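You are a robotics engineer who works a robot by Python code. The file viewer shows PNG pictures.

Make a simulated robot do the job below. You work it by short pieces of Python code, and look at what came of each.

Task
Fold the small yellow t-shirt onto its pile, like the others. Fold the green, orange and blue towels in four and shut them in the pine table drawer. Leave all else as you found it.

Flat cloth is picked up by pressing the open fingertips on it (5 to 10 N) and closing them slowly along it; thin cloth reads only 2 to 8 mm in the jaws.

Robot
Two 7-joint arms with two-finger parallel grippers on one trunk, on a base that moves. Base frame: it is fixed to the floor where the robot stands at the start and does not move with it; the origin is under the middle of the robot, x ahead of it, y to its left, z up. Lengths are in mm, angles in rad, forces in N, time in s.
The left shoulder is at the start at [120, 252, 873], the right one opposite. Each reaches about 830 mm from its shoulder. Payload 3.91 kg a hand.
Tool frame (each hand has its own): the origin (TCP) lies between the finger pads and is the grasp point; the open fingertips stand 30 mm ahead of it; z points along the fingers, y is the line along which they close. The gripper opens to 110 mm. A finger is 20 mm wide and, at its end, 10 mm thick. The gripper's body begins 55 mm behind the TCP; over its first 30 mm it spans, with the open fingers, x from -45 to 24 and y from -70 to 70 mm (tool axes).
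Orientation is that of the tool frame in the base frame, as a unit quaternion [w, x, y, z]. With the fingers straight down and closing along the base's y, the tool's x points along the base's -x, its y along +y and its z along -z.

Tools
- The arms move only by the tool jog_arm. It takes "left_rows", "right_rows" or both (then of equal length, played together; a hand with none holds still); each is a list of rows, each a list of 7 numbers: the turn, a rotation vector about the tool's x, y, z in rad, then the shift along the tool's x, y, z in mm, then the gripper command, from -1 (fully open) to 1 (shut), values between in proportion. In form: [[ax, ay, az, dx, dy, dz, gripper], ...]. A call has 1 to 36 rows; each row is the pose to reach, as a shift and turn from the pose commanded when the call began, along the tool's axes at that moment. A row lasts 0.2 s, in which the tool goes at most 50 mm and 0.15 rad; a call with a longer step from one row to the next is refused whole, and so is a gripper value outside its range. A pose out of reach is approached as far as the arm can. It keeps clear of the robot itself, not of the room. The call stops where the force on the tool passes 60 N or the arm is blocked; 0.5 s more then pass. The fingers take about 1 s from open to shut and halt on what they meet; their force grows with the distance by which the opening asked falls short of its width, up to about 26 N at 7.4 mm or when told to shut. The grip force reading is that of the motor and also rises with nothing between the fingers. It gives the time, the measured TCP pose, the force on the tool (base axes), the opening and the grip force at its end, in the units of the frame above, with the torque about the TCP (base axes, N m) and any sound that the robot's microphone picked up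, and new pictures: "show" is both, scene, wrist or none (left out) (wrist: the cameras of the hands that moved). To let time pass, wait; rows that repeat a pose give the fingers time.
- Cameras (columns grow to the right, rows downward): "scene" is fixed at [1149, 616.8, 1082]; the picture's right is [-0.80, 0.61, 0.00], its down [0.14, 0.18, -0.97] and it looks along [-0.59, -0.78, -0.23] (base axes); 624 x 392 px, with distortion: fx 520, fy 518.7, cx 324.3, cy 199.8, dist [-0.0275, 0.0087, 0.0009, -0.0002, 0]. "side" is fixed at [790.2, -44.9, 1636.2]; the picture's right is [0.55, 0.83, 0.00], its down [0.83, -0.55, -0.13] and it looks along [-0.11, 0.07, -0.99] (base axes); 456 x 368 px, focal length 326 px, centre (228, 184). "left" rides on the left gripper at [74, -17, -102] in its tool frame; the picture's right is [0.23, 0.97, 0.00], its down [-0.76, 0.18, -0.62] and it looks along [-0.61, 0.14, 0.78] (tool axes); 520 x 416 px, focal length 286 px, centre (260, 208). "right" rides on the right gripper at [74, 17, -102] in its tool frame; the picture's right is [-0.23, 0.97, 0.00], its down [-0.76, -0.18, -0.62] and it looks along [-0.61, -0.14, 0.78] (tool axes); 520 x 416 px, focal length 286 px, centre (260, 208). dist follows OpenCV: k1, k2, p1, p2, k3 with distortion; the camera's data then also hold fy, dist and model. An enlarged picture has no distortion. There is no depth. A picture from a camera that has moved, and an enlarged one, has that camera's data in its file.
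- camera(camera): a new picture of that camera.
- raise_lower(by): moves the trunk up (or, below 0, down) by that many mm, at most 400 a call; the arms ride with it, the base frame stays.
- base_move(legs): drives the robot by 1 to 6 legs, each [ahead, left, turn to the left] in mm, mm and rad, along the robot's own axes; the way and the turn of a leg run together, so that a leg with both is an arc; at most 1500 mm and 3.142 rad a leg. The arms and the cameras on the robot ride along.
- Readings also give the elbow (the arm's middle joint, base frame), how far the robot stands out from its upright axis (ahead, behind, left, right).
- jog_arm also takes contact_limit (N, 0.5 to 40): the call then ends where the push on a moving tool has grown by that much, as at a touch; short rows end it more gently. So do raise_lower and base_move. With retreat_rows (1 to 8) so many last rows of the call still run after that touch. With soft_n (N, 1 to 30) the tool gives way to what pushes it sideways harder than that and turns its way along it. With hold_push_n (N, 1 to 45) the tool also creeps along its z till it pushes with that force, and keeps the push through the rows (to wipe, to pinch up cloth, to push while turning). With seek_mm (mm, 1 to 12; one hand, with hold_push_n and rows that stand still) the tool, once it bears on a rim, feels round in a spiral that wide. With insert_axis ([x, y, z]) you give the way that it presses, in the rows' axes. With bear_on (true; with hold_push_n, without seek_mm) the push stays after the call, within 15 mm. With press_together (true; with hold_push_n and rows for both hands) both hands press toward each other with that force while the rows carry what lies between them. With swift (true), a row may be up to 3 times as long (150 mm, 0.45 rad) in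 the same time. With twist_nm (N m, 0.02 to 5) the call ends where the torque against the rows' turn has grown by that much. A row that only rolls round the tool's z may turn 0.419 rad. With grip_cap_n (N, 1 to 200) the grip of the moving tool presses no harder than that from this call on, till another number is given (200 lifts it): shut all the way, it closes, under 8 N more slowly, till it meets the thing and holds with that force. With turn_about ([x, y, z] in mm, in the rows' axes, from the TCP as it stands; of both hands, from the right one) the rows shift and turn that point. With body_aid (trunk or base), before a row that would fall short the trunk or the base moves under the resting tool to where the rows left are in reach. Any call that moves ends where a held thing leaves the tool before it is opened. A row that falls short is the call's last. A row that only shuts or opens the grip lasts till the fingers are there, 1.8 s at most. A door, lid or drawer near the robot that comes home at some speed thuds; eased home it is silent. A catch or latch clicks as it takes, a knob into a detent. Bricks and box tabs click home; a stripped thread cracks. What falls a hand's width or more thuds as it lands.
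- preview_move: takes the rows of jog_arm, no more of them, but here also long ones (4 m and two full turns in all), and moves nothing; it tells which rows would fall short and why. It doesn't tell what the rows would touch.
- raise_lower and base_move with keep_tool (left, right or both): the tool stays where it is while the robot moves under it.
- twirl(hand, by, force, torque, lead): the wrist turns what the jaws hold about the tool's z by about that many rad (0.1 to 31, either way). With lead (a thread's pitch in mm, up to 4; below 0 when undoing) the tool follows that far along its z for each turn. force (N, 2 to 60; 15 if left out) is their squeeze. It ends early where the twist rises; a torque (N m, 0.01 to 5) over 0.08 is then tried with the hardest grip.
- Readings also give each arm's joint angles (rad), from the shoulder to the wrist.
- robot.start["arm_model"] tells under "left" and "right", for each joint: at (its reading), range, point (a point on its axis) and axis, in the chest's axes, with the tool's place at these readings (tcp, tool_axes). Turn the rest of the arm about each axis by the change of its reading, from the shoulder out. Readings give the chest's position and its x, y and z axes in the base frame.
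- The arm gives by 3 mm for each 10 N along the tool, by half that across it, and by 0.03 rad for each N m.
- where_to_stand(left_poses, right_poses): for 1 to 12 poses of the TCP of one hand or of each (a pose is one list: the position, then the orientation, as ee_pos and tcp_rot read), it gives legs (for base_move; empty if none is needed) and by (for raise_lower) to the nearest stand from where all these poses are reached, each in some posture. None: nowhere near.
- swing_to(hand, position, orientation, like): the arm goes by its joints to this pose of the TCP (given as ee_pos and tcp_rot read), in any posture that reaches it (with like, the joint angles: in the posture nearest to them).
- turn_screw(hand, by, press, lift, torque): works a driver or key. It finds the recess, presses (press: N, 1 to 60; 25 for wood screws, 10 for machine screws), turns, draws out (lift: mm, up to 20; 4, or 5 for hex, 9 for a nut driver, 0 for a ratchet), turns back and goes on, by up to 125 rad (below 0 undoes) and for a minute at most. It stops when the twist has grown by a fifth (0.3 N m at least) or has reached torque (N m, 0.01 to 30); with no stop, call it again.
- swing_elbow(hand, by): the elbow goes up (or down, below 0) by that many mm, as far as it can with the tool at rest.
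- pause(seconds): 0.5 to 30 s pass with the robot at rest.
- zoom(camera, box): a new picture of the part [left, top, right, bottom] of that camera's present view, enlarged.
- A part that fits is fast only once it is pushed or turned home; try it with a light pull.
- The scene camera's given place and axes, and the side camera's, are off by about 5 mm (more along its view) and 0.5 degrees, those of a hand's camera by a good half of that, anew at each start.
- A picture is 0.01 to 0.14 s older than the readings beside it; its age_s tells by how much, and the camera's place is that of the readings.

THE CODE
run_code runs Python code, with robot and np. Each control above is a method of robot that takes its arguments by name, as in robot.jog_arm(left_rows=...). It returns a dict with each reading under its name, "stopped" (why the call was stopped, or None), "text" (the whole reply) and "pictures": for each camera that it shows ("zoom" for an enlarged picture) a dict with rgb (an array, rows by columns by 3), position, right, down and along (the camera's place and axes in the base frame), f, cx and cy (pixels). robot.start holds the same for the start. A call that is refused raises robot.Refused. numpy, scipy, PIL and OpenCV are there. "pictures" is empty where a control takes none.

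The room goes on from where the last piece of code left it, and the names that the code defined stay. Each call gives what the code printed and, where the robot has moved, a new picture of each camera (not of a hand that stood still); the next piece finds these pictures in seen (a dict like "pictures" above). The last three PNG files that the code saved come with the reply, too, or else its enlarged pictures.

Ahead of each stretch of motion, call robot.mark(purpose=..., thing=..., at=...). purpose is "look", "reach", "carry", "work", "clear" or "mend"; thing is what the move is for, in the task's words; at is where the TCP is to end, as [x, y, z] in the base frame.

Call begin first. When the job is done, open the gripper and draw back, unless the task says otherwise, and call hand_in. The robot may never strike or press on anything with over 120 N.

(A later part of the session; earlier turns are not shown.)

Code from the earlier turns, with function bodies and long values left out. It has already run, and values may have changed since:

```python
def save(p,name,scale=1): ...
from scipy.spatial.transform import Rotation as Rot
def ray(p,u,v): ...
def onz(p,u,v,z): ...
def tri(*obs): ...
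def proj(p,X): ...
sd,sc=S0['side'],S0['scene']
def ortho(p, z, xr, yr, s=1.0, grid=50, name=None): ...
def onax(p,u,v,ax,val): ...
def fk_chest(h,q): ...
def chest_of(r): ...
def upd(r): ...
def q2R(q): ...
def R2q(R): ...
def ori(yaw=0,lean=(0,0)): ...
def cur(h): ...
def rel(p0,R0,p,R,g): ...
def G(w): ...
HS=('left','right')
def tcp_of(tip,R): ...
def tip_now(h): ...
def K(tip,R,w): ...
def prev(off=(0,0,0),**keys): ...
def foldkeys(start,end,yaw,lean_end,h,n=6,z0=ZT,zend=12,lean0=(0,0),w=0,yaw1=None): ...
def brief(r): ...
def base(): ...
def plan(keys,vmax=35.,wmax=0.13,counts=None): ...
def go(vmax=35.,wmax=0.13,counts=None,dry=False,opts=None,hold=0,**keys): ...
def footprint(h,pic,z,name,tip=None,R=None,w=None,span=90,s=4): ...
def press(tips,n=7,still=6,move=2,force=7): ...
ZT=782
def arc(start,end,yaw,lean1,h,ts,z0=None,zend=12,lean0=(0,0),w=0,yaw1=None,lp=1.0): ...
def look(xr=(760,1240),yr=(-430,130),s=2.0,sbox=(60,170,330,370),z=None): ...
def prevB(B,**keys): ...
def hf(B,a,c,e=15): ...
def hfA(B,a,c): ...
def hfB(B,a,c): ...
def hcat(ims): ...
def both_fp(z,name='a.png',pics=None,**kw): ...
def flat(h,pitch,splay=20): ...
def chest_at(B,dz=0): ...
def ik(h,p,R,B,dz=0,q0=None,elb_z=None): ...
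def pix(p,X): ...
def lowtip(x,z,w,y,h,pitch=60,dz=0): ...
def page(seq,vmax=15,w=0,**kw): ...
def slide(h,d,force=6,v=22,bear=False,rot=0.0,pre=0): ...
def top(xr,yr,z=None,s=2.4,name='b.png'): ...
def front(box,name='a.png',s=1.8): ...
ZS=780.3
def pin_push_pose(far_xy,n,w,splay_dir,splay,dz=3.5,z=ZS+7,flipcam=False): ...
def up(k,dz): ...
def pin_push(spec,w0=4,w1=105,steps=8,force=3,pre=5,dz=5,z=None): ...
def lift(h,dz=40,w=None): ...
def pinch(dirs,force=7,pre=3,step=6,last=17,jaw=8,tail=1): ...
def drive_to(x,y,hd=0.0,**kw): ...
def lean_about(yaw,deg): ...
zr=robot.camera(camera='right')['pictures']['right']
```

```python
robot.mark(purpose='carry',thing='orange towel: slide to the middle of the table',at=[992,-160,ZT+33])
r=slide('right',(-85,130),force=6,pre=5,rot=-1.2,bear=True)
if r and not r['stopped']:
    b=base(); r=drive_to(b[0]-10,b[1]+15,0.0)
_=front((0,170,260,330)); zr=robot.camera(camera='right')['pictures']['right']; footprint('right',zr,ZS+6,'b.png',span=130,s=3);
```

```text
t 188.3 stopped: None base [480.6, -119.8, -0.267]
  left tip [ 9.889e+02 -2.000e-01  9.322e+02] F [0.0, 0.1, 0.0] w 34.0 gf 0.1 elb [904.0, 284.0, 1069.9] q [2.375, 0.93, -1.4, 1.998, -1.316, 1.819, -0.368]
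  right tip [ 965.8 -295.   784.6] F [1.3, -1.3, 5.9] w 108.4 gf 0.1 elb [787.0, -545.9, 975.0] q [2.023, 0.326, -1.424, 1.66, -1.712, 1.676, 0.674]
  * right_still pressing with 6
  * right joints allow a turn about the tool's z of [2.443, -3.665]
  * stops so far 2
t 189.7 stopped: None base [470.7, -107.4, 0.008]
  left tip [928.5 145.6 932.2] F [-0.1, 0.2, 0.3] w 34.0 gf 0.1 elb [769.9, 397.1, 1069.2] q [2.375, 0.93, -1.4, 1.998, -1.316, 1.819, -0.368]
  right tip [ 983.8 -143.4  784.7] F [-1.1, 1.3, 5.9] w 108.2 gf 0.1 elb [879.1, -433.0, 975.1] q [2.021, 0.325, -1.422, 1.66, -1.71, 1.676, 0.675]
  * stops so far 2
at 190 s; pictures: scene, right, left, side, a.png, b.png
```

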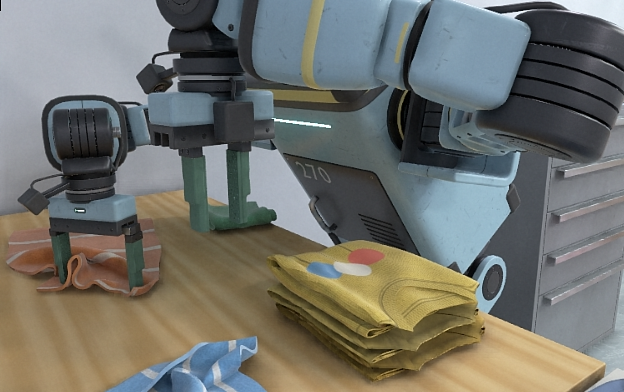

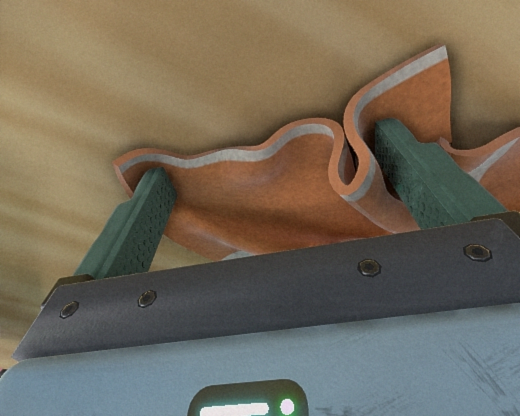

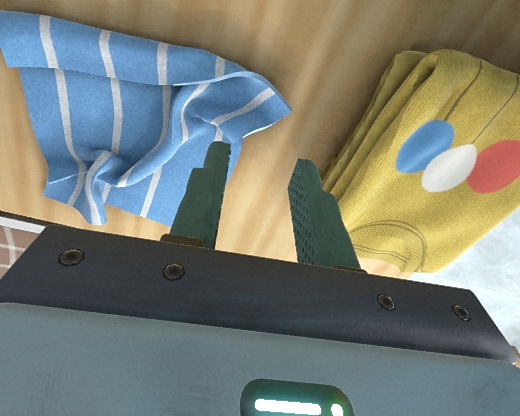

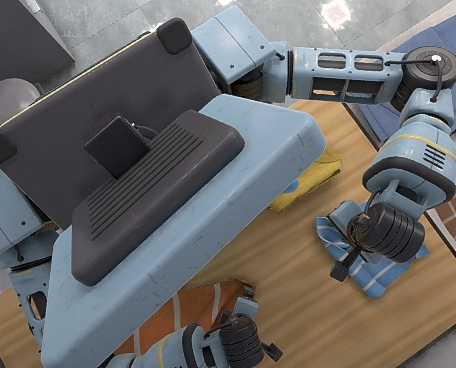

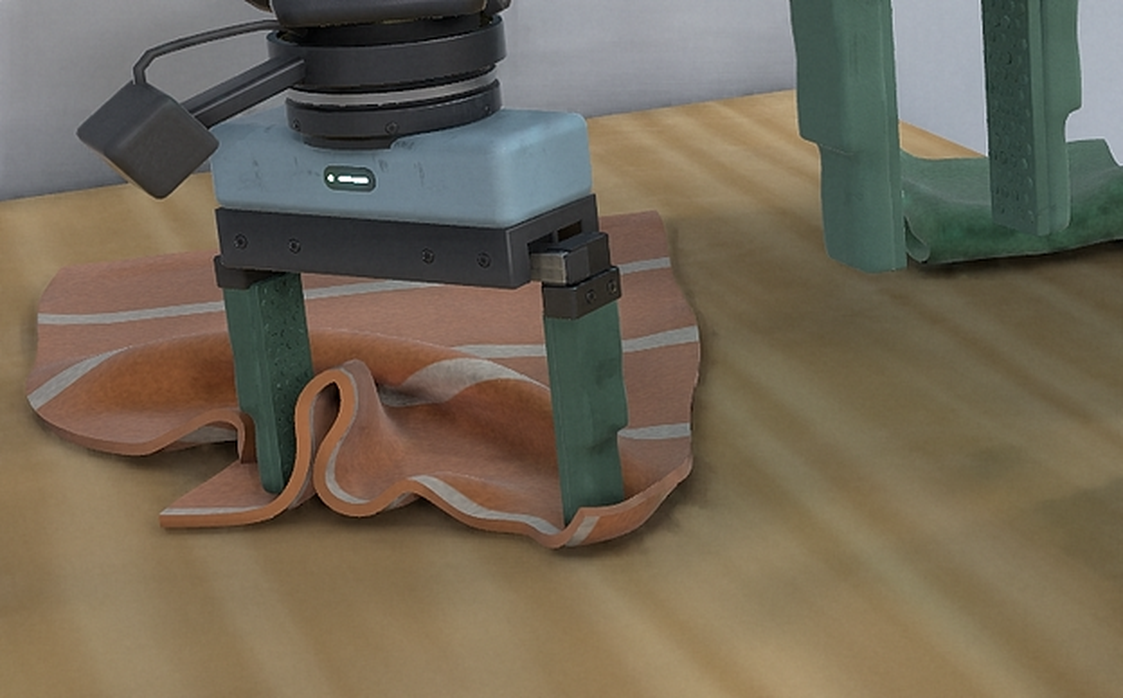

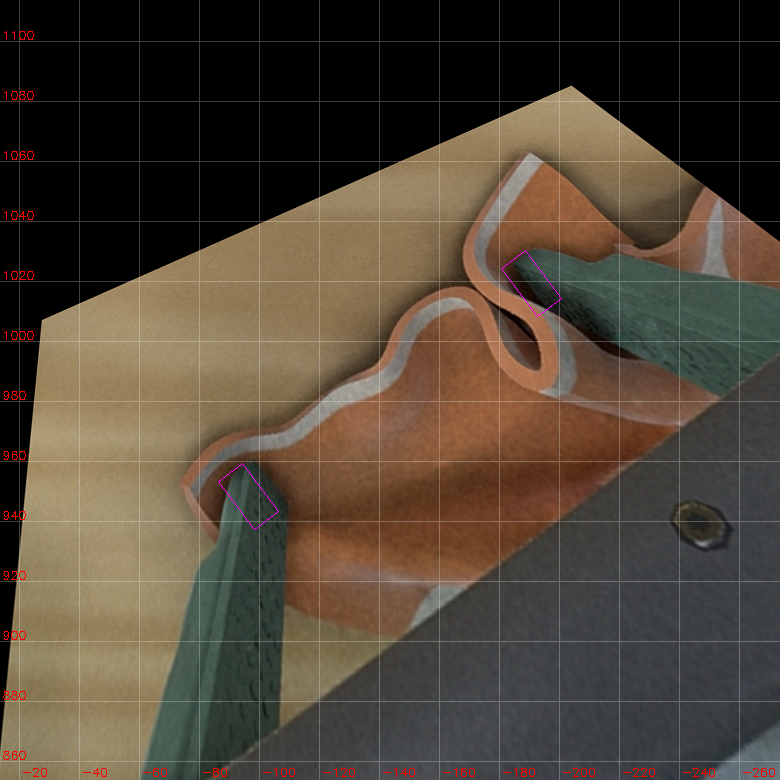

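```python
robot.mark(purpose='reach',thing='orange towel: far corner',at=[1037,-194,ZT+33])
r=go(wmax=0.145,left=[K([925,120,ZT+145],ori(285),34),K([890,10,ZT+110],ori(330),34),K([890,0,ZT+105],ori(338),34)],
     right=[lift('right',58,100),K([1036,-196,ZT+60],ori(90),30),K([1037,-195,ZT+25],ori(98),30)])
zr=robot.camera(camera='right')['pictures']['right']; footprint('right',zr,ZS+6,'b.png',span=90); _=front((0,190,200,320))
```

```text
t 192.4 stopped: None base [470.7, -107.3, 0.008]
  left tip [ 8.904e+02 -5.000e-01  8.872e+02] F [0.0, -0.1, 0.1] w 34.0 gf 0.2 elb [843.1, 304.1, 1083.9] q [2.388, 0.572, -1.524, 2.079, -1.339, 1.625, 1.131]
  right tip [1037.  -195.1  806.6] F [0.0, 0.0, 0.1] w 29.7 gf 0.0 elb [875.1, -455.0, 991.0] q [2.07, 0.391, -1.398, 1.511, -1.676, 1.698, -0.599]
  * left joints allow a turn about the tool's z of [4.189, -1.92]
  * right joints allow a turn about the tool's z of [3.665, -2.269]
  * stops so far 2
at 192 s; pictures: scene, right, left, side, b.png, a.png
```

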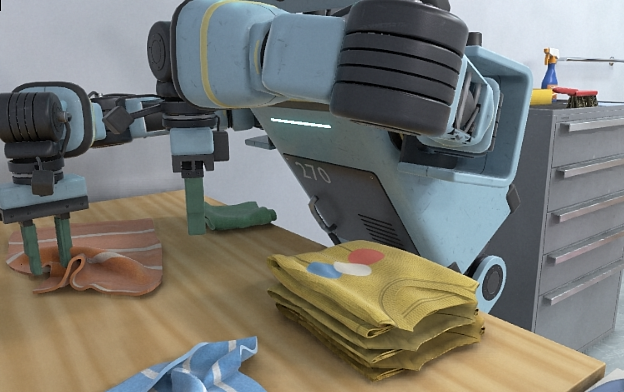

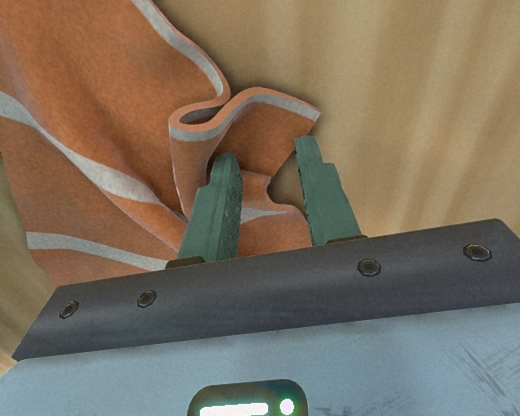

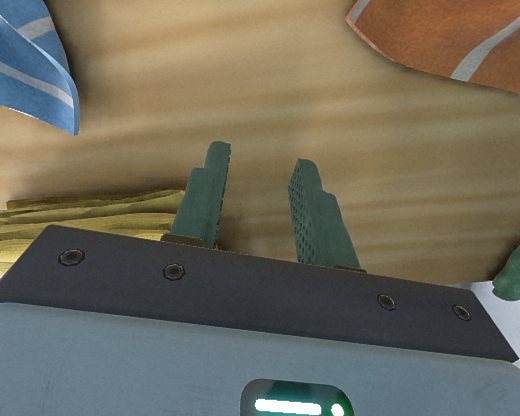

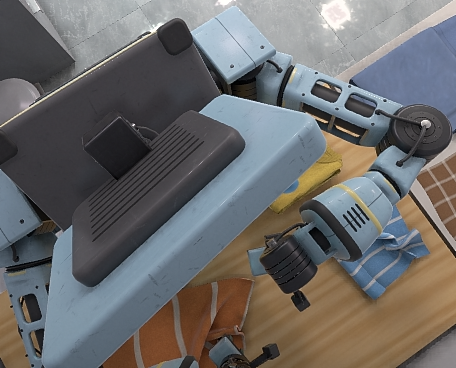

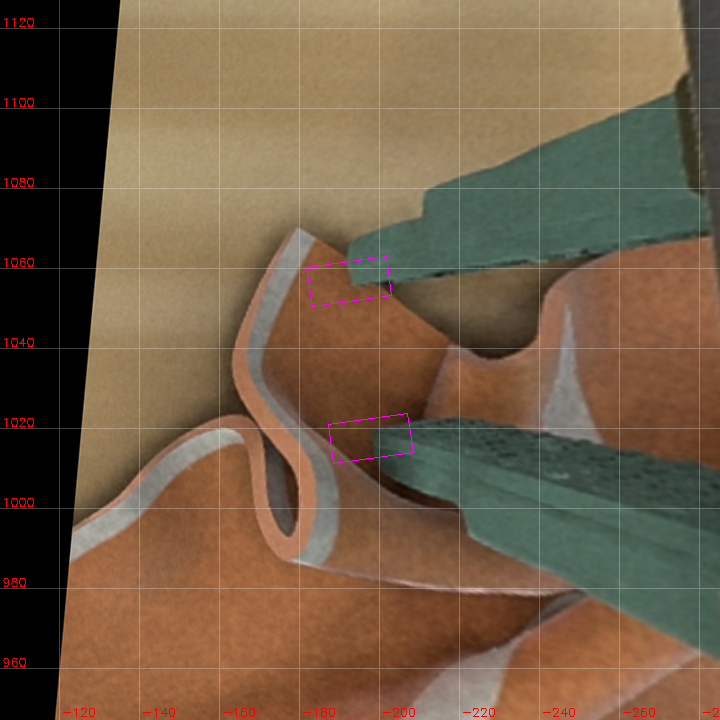

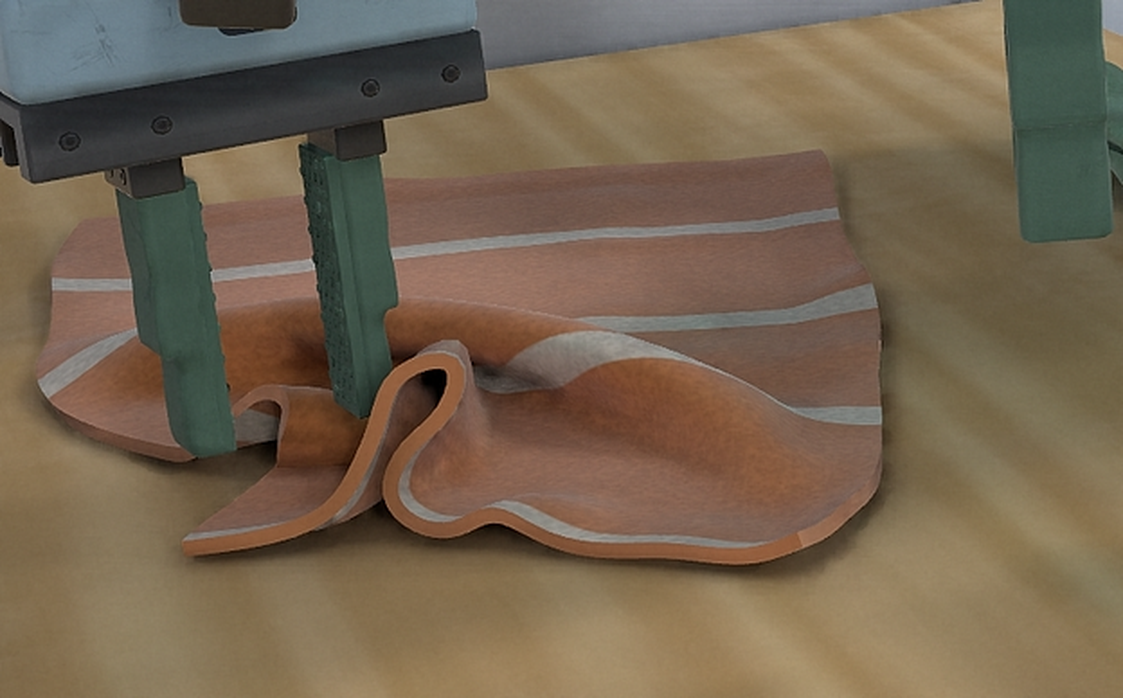

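```python
r=go(counts=[3],right=[K([1042,-188,ZS+7],ori(98),32)])
robot.mark(purpose='work',thing='orange towel: pinch and spread the corners',at=[1040,-290,ZT+55])
r=pinch({'right':(-0.99,-0.14)},force=7,pre=3,jaw=5,last=15)
if r['right_grip_width']>2:
    r=go(vmax=25,right=[K([1035,-205,ZS+30],ori(92),0),K([1040,-290,ZS+35],ori(75),0)],left=[K([905,-25,ZT+90],ori(341),34),K([935,-85,ZT+50],ori(346),34)])
zl=robot.camera(camera='left')['pictures']['left']; footprint('left',zl,ZS+8,'b.png',span=90); _=front((0,190,200,320))
```

```text
t 193.9 stopped: None base [470.7, -107.3, 0.008]
  left tip [ 8.904e+02 -4.000e-01  8.875e+02] F [0.0, 0.0, -0.1] w 34.0 gf 0.0 elb [842.1, 304.1, 1083.9] q [2.388, 0.572, -1.524, 2.079, -1.337, 1.625, 1.129]
  right tip [1042.2 -187.9  787.3] F [-0.2, -0.2, 0.1] w 28.7 gf 0.0 elb [876.0, -446.9, 982.1] q [2.044, 0.368, -1.417, 1.48, -1.707, 1.663, -0.611]
  * right joints allow a turn about the tool's z of [3.665, -2.269]
  * stops so far 2
t 195.7 stopped: None base [470.7, -107.3, 0.008]
  left tip [ 8.900e+02 -4.000e-01  8.876e+02] F [0.1, 0.0, 0.1] w 34.0 gf 0.1 elb [843.1, 304.1, 1084.2] q [2.388, 0.572, -1.524, 2.079, -1.337, 1.625, 1.129]
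  right tip [1029.2 -189.5  784.5] F [1.8, 0.0, 6.4] w 0.0 gf 20.7 elb [873.0, -455.8, 979.0] q [2.032, 0.394, -1.415, 1.545, -1.709, 1.662, -0.572]
  * right joints allow a turn about the tool's z of [3.665, -2.443]
  * stops so far 2
at 196 s; pictures: scene, right, side, b.png, a.png
```

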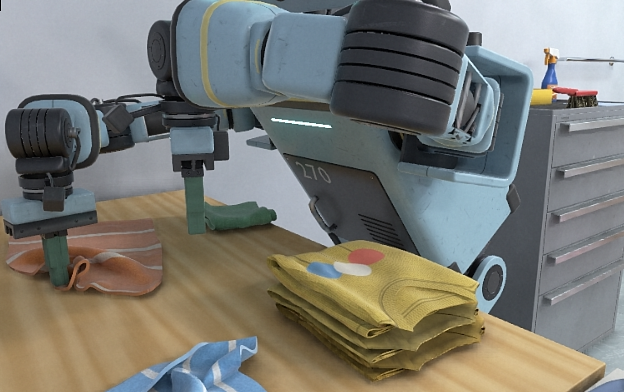

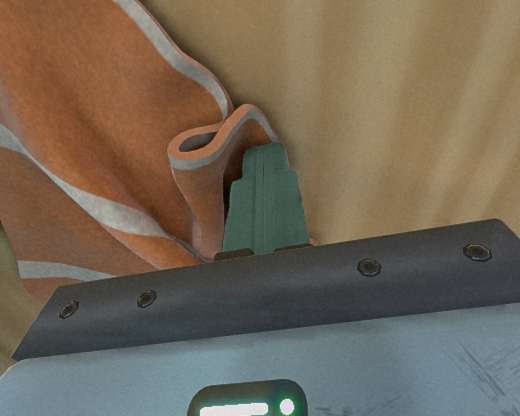

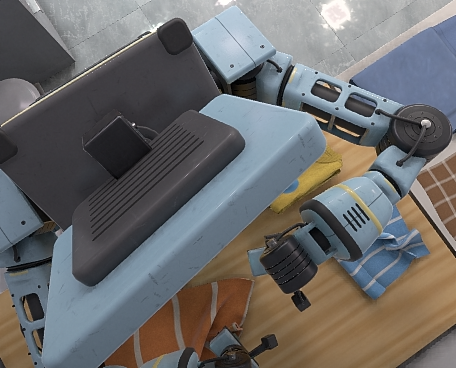

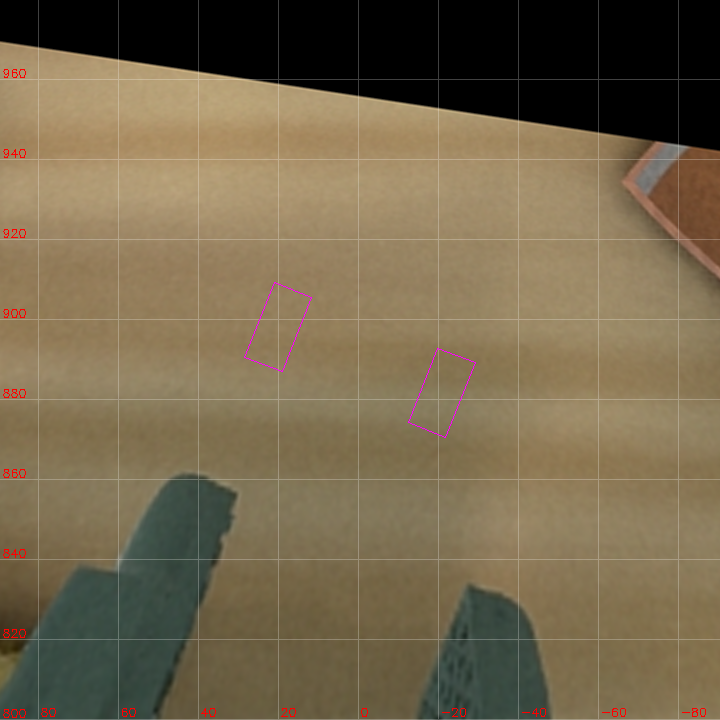

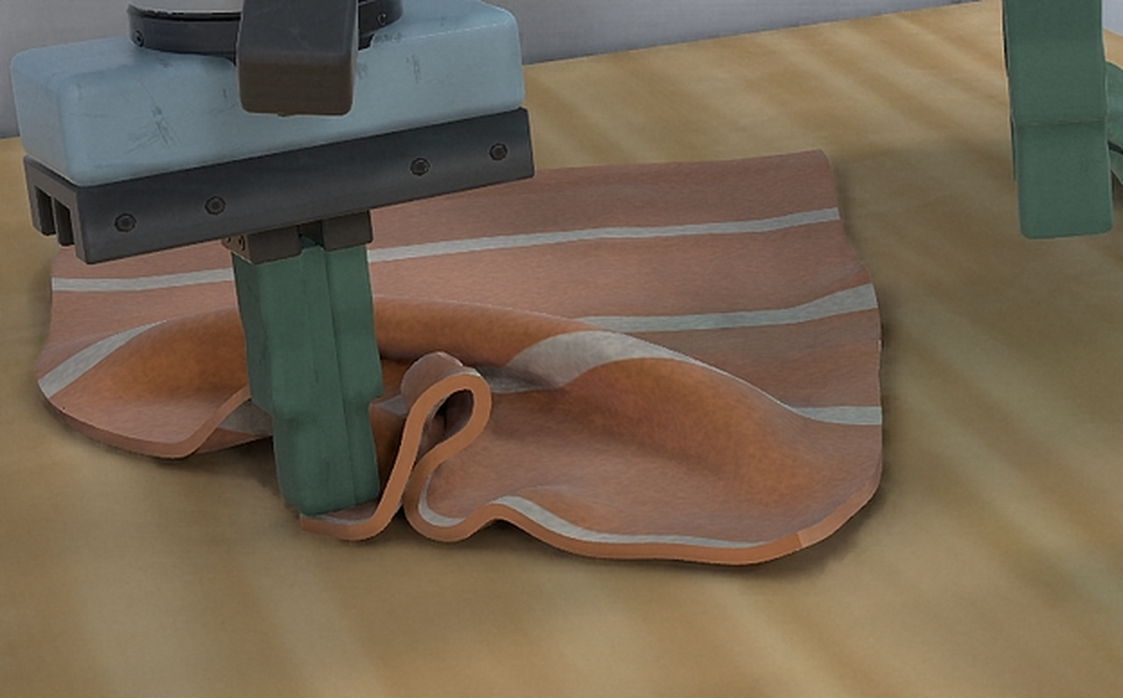

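```python
robot.mark(purpose='mend',thing='orange towel: draw the far corner flat',at=[1095,-228,ZT+33])
r=slide('right',(68,-38),force=5,v=15)
r=go(right=[lift('right',22,25),K([1078,-226,ZS+36],ori(88),48)],left=[K([900,-15,ZT+95],ori(341),40),K([932,-92,ZT+42],ori(350),48)])
P={h:robot.camera(camera=h)['pictures'][h] for h in HS}; both_fp(ZS+6,pics=P,name='b.png'); _=front((0,190,200,320))
```

```text
t 197.2 stopped: None base [470.7, -107.3, 0.008]
  left tip [ 8.902e+02 -3.000e-01  8.876e+02] F [0.0, -0.1, -0.2] w 34.0 gf 0.1 elb [842.2, 303.9, 1083.8] q [2.388, 0.572, -1.524, 2.079, -1.337, 1.625, 1.129]
  right tip [1095.2 -227.1  785.2] F [-1.5, 0.7, 4.4] w 0.0 gf 20.7 elb [877.1, -445.2, 986.0] q [2.056, 0.361, -1.412, 1.253, -1.714, 1.642, -0.831]
  * right joints allow a turn about the tool's z of [3.84, -2.094]
  * stops so far 2
t 198.6 stopped: None base [470.7, -107.2, 0.008]
  left tip [930.9 -91.8 823.3] F [0.0, 0.3, 0.1] w 48.0 gf 0.0 elb [879.9, 211.9, 1056.0] q [2.286, 0.279, -1.63, 1.791, -1.471, 1.522, 1.326]
  right tip [1079.8 -226.   813.9] F [-0.1, 0.0, 0.1] w 47.6 gf 0.1 elb [875.1, -455.0, 998.1] q [2.086, 0.393, -1.386, 1.346, -1.689, 1.696, -0.6]
  * left joints allow a turn about the tool's z of [4.189, -1.745]
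  * right joints allow a turn about the tool's z of [3.665, -2.269]
  * stops so far 2
at 199 s; pictures: scene, right, left, side, b.png, a.png
```

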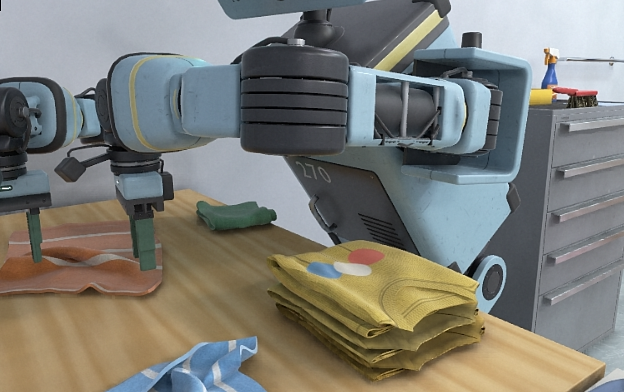

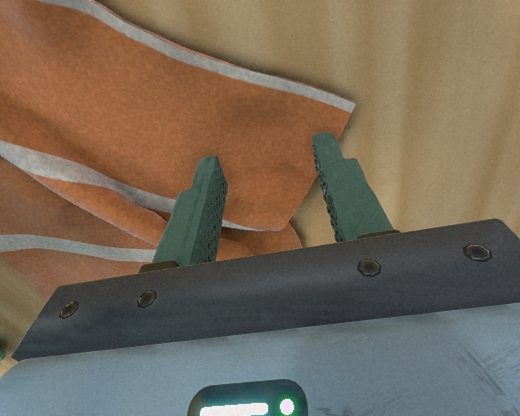

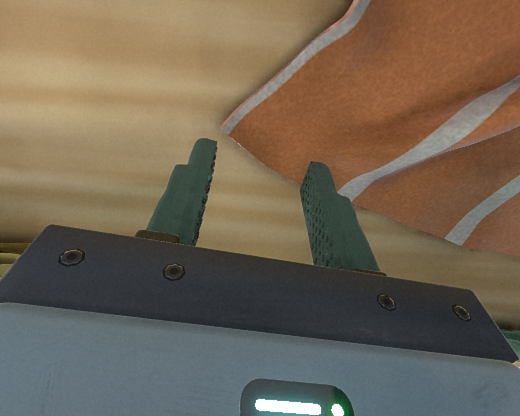

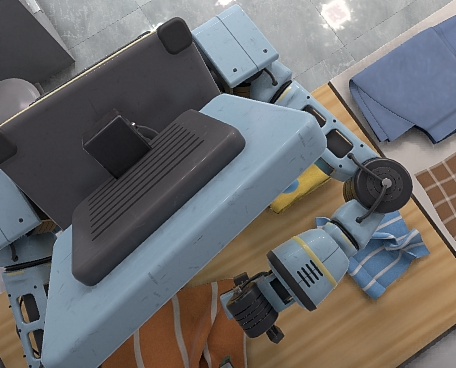

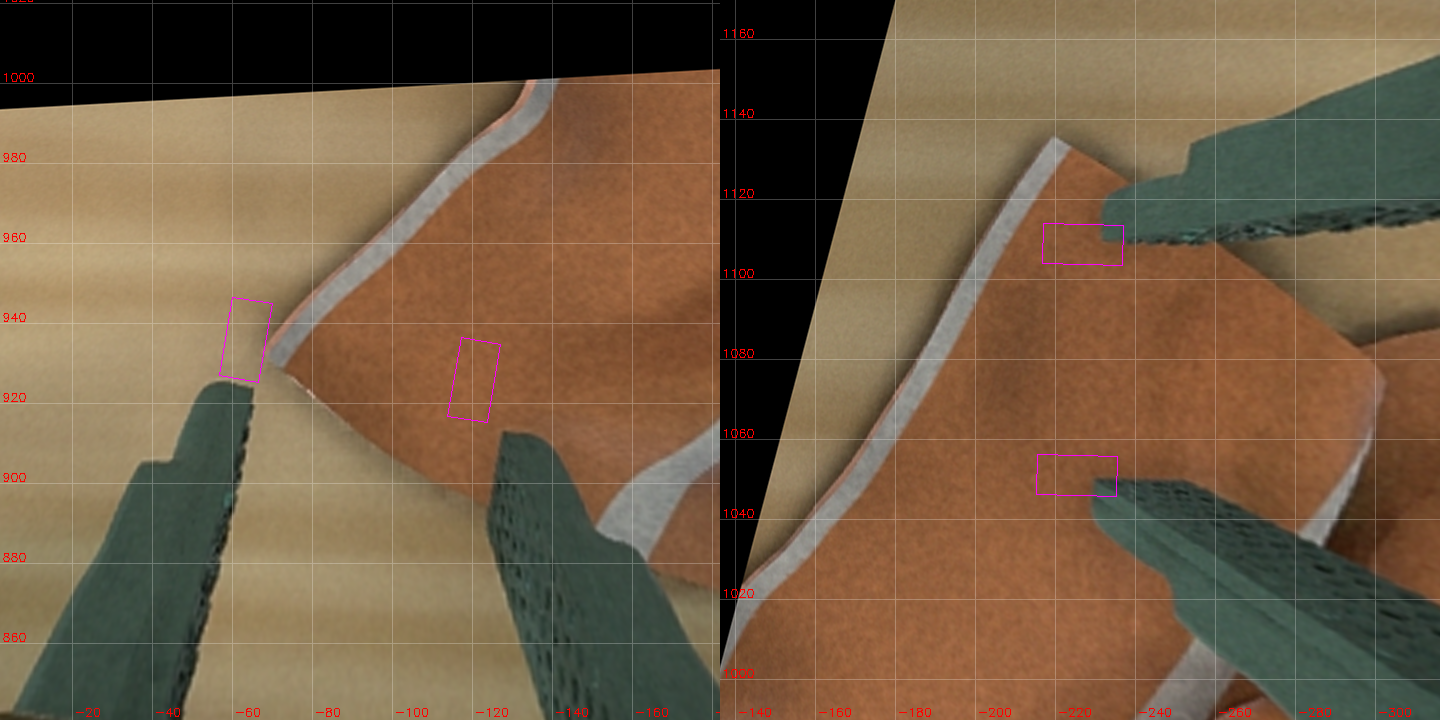

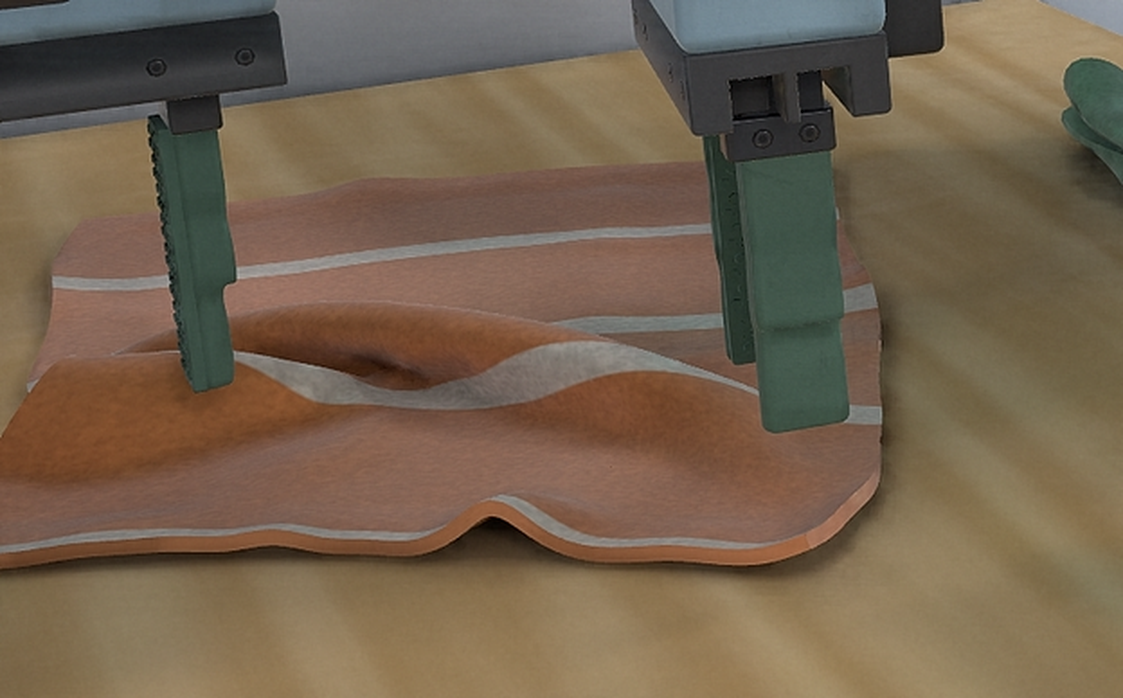

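```python
robot.mark(purpose='reach',thing='orange towel: both corners',at=[935,-107,ZT+34])
r=go(counts=[4],left=[K([935,-108,ZS+7],ori(3),48)],right=[K([1096,-229,ZS+7],ori(102),48)])
robot.mark(purpose='work',thing='orange towel: pinch the corners',at=[936,-128,ZT+33])
r=pinch({'left':(0.06,-1),'right':(-0.98,-0.21)},force=8,pre=3,jaw=6,last=16,step=5.5)
_=front((0,190,200,320))
```

```text
t 199.8 stopped: None base [470.7, -107.3, 0.008]
  left tip [ 935.9 -107.9  787.1] F [-0.3, 0.1, 0.4] w 48.0 gf 0.2 elb [885.0, 194.2, 1036.0] q [2.231, 0.227, -1.674, 1.737, -1.529, 1.475, 1.546]
  right tip [1095.9 -229.5  787. ] F [-0.2, 0.2, 0.2] w 47.6 gf 0.0 elb [876.9, -445.9, 988.0] q [2.058, 0.365, -1.412, 1.251, -1.712, 1.648, -0.895]
  * left joints allow a turn about the tool's z of [4.538, -1.396]
  * right joints allow a turn about the tool's z of [4.014, -2.094]
  * stops so far 2
t 202.2 stopped: None base [470.7, -107.3, 0.008]
  left tip [ 936.6 -127.8  783.7] F [-0.4, 2.5, 8.7] w 6.4 gf 5.4 elb [887.0, 174.1, 1033.0] q [2.22, 0.166, -1.674, 1.681, -1.539, 1.473, 1.557]
  right tip [1076.5 -233.4  784.4] F [2.7, 0.9, 8.6] w 6.7 gf 3.2 elb [870.9, -464.0, 984.1] q [2.042, 0.421, -1.41, 1.372, -1.716, 1.644, -0.831]
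  * left joints allow a turn about the tool's z of [4.538, -1.396]
  * right joints allow a turn about the tool's z of [3.84, -2.094]
  * stops so far 2
at 202 s; pictures: scene, right, left, side, a.png
```

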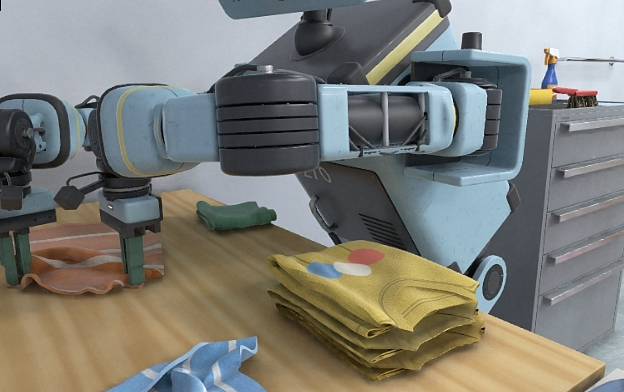

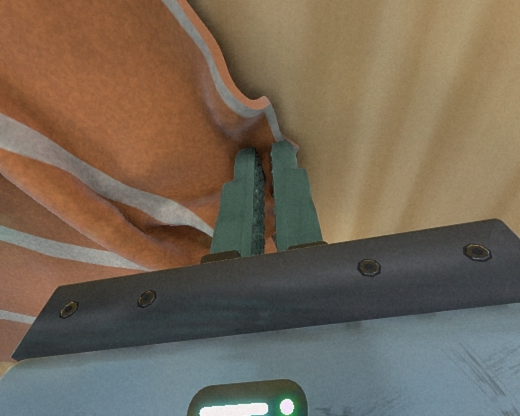

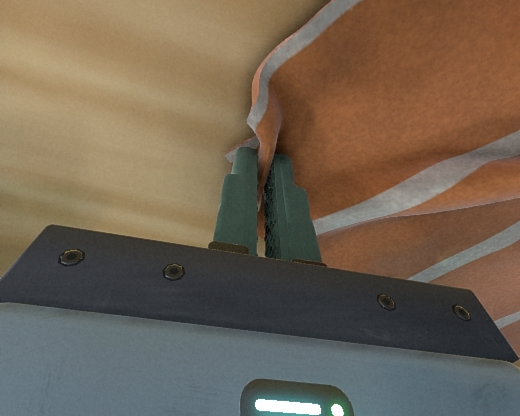

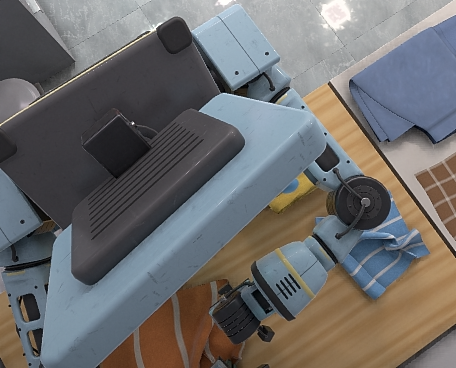

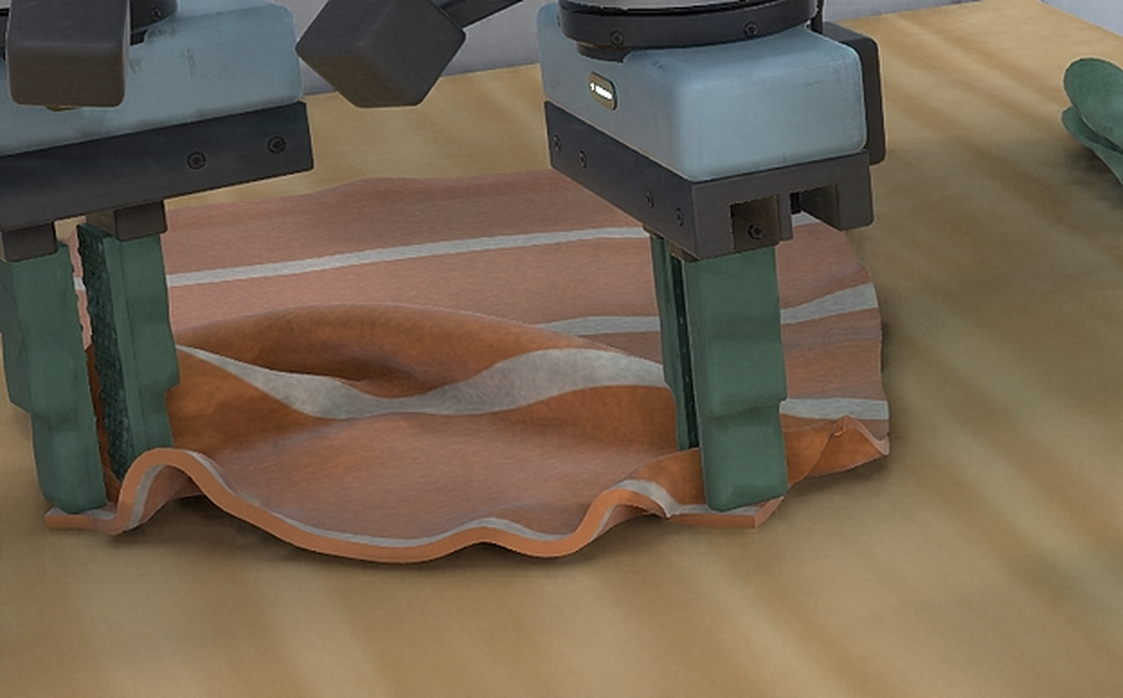

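```python
r=brief(robot.jog_arm(left_rows=[[0,0,0,0,0,0,1]]*2,right_rows=[[0,0,0,0,0,0,1]]*2,grip_cap_n=20))
```

```text
t 202.9 stopped: None base [470.7, -107.3, 0.008]
  left tip [ 936.3 -129.   783.6] F [0.1, 1.7, 8.1] w 5.0 gf 21.3 elb [887.0, 174.8, 1031.9] q [2.218, 0.168, -1.672, 1.681, -1.538, 1.47, 1.553]
  right tip [1075.2 -233.4  784.5] F [1.4, 0.9, 6.9] w 4.1 gf 25.9 elb [870.9, -464.0, 984.1] q [2.042, 0.419, -1.41, 1.368, -1.712, 1.649, -0.831]
  * left_mean force [-0.12, 2.22, 8.36]
  * right_mean force [1.82, 0.16, 7.57]
  * left joints allow a turn about the tool's z of [4.538, -1.396]
  * right joints allow a turn about the tool's z of [3.84, -2.094]
  * stops so far 2
at 203 s; pictures: scene, side
```

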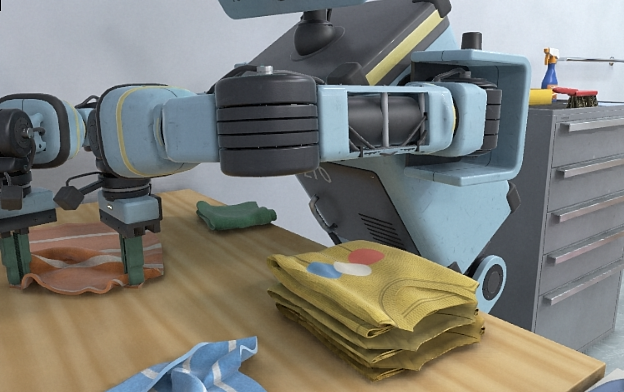

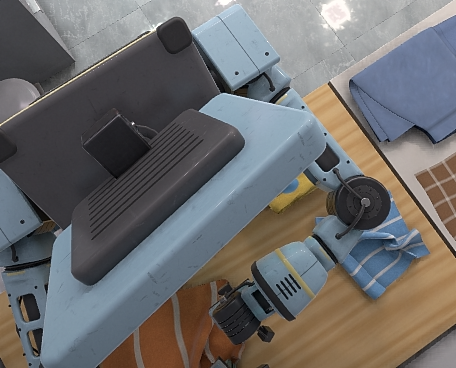

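```python
def pair(c,ang,d,z,yl,yr,lean=(0,0),w=0):
    v=np.array([np.cos(np.radians(ang)),np.sin(np.radians(ang))])*d/2
    return K([c[0]-v[0],c[1]-v[1],z],ori(yl,lean),w),K([c[0]+v[0],c[1]+v[1],z],ori(yr,lean),w)
robot.mark(purpose='work',thing='orange towel: lift it to hang flat',at=[990,-129,1190])
ks=[pair((1005,-180),-40,175,850,0,99),pair((1000,-165),-62,177,980,341,75),pair((992,-135),-86,178,1110,319,49),pair((990,-129),-90,178,1165,315,45)]
r=go(vmax=28,left=[k[0] for k in ks],right=[k[1] for k in ks])
zz=front((0,0,330,340),s=2.2)
```

```text
t 206.9 stopped: None base [470.7, -107.3, 0.008]
  left tip [ 990.8  -41.4 1161.9] F [0.0, -0.2, -0.3] w 5.0 gf 21.1 elb [807.0, 160.0, 1237.0] q [2.89, 0.124, -1.616, 0.941, -0.991, 2.009, 0.14]
  right tip [ 991.8 -218.3 1161. ] F [0.1, 0.2, -0.4] w 3.8 gf 26.1 elb [804.9, -416.1, 1236.1] q [2.901, 0.272, -1.634, 1.065, -0.993, 2.009, 0.12]
  * left joints allow a turn about the tool's z of [3.142, -2.793]
  * right joints allow a turn about the tool's z of [2.793, -2.967]
  * stops so far 2
at 207 s; pictures: scene, right, left, side, a.png
```

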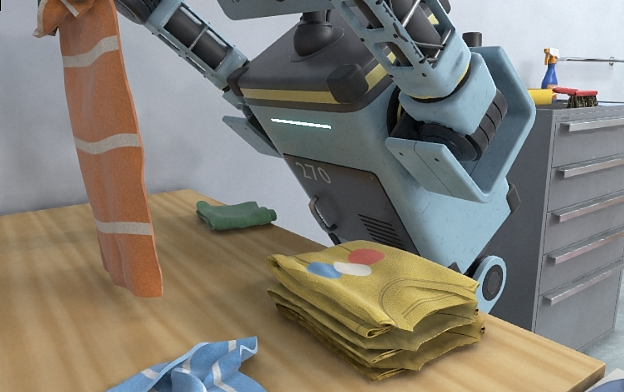

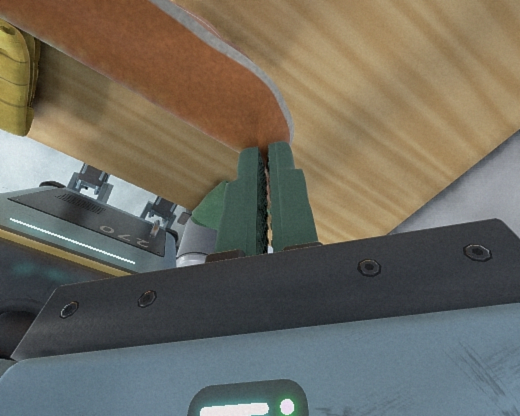

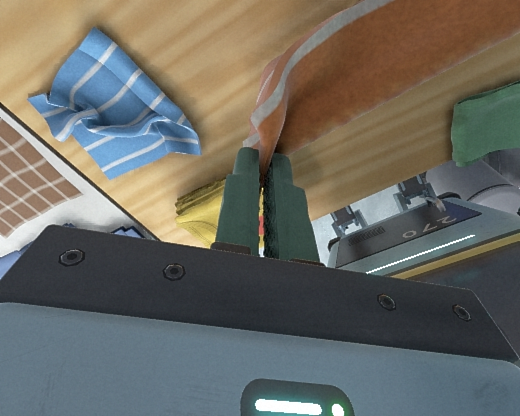

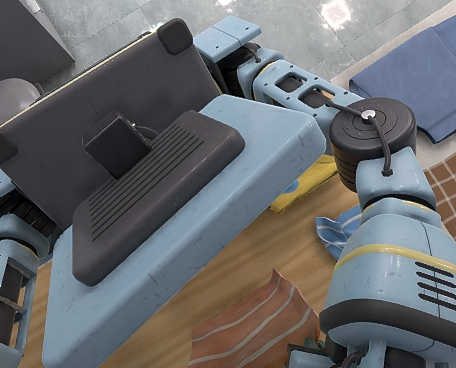

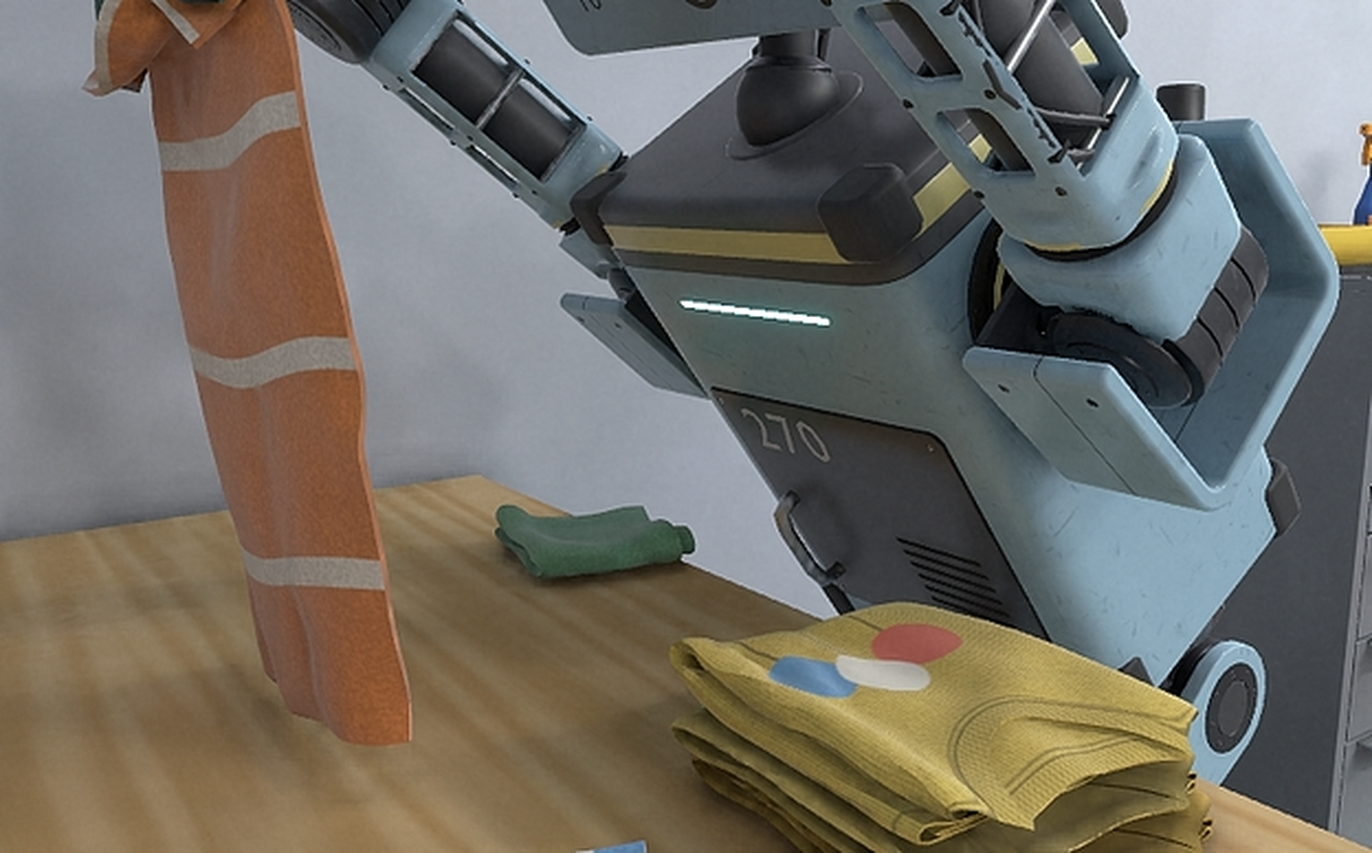

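```python
print(tri((sc,162,297),(sd,273,268)))
print('stripes',tri((sc,152,229),(sd,281,276)))
print('right bottom',onax(sc,103,267,1,-255),onax(sc,103,267,0,990))
```

```text
(array([936.4,  -7.3, 808.2]), [1.5, 1.5])
stripes (array([943.4,  -6.3, 901.3]), [0.9, 0.9])
right bottom [ 949.3 -255.   778.8] [990.  -77.4 840.6]
at 207 s; pictures: none, as the robot has not moved
```

```python
robot.mark(purpose='work',thing='orange towel: lay the lower half flat',at=[835,-129,985])
ks=[pair((1085,-129),-90,179,1150,315,45,(20,0)),pair((1030,-129),-90,179,1098,315,45,(14,0)),pair((930,-129),-90,179,1020,315,45,(2,0)),pair((835,-129),-90,179,955,315,45,(-8,0))]
r=go(vmax=22,left=[k[0] for k in ks],right=[k[1] for k in ks])
zz=front((0,100,300,340),s=2.2); _=top((800,1120),(-330,60))
```

```text
t 212.1 stopped: None base [470.7, -107.3, 0.008]
  left tip [835.4 -40.  955.1] F [0.1, -0.3, 0.1] w 5.0 gf 21.0 elb [829.1, 267.0, 1166.9] q [2.67, 0.454, -1.609, 2.012, -0.953, 1.548, 0.749]
  right tip [ 833.7 -219.1  955.4] F [0.0, 0.5, 0.2] w 3.6 gf 25.7 elb [811.0, -521.9, 1161.1] q [2.69, 0.609, -1.628, 2.1, -0.946, 1.585, 0.695]
  * left joints allow a turn about the tool's z of [4.014, -2.443]
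  * right joints allow a turn about the tool's z of [2.443, -3.84]
  * stops so far 2
at 212 s; pictures: scene, right, left, side, a.png, b.png
```

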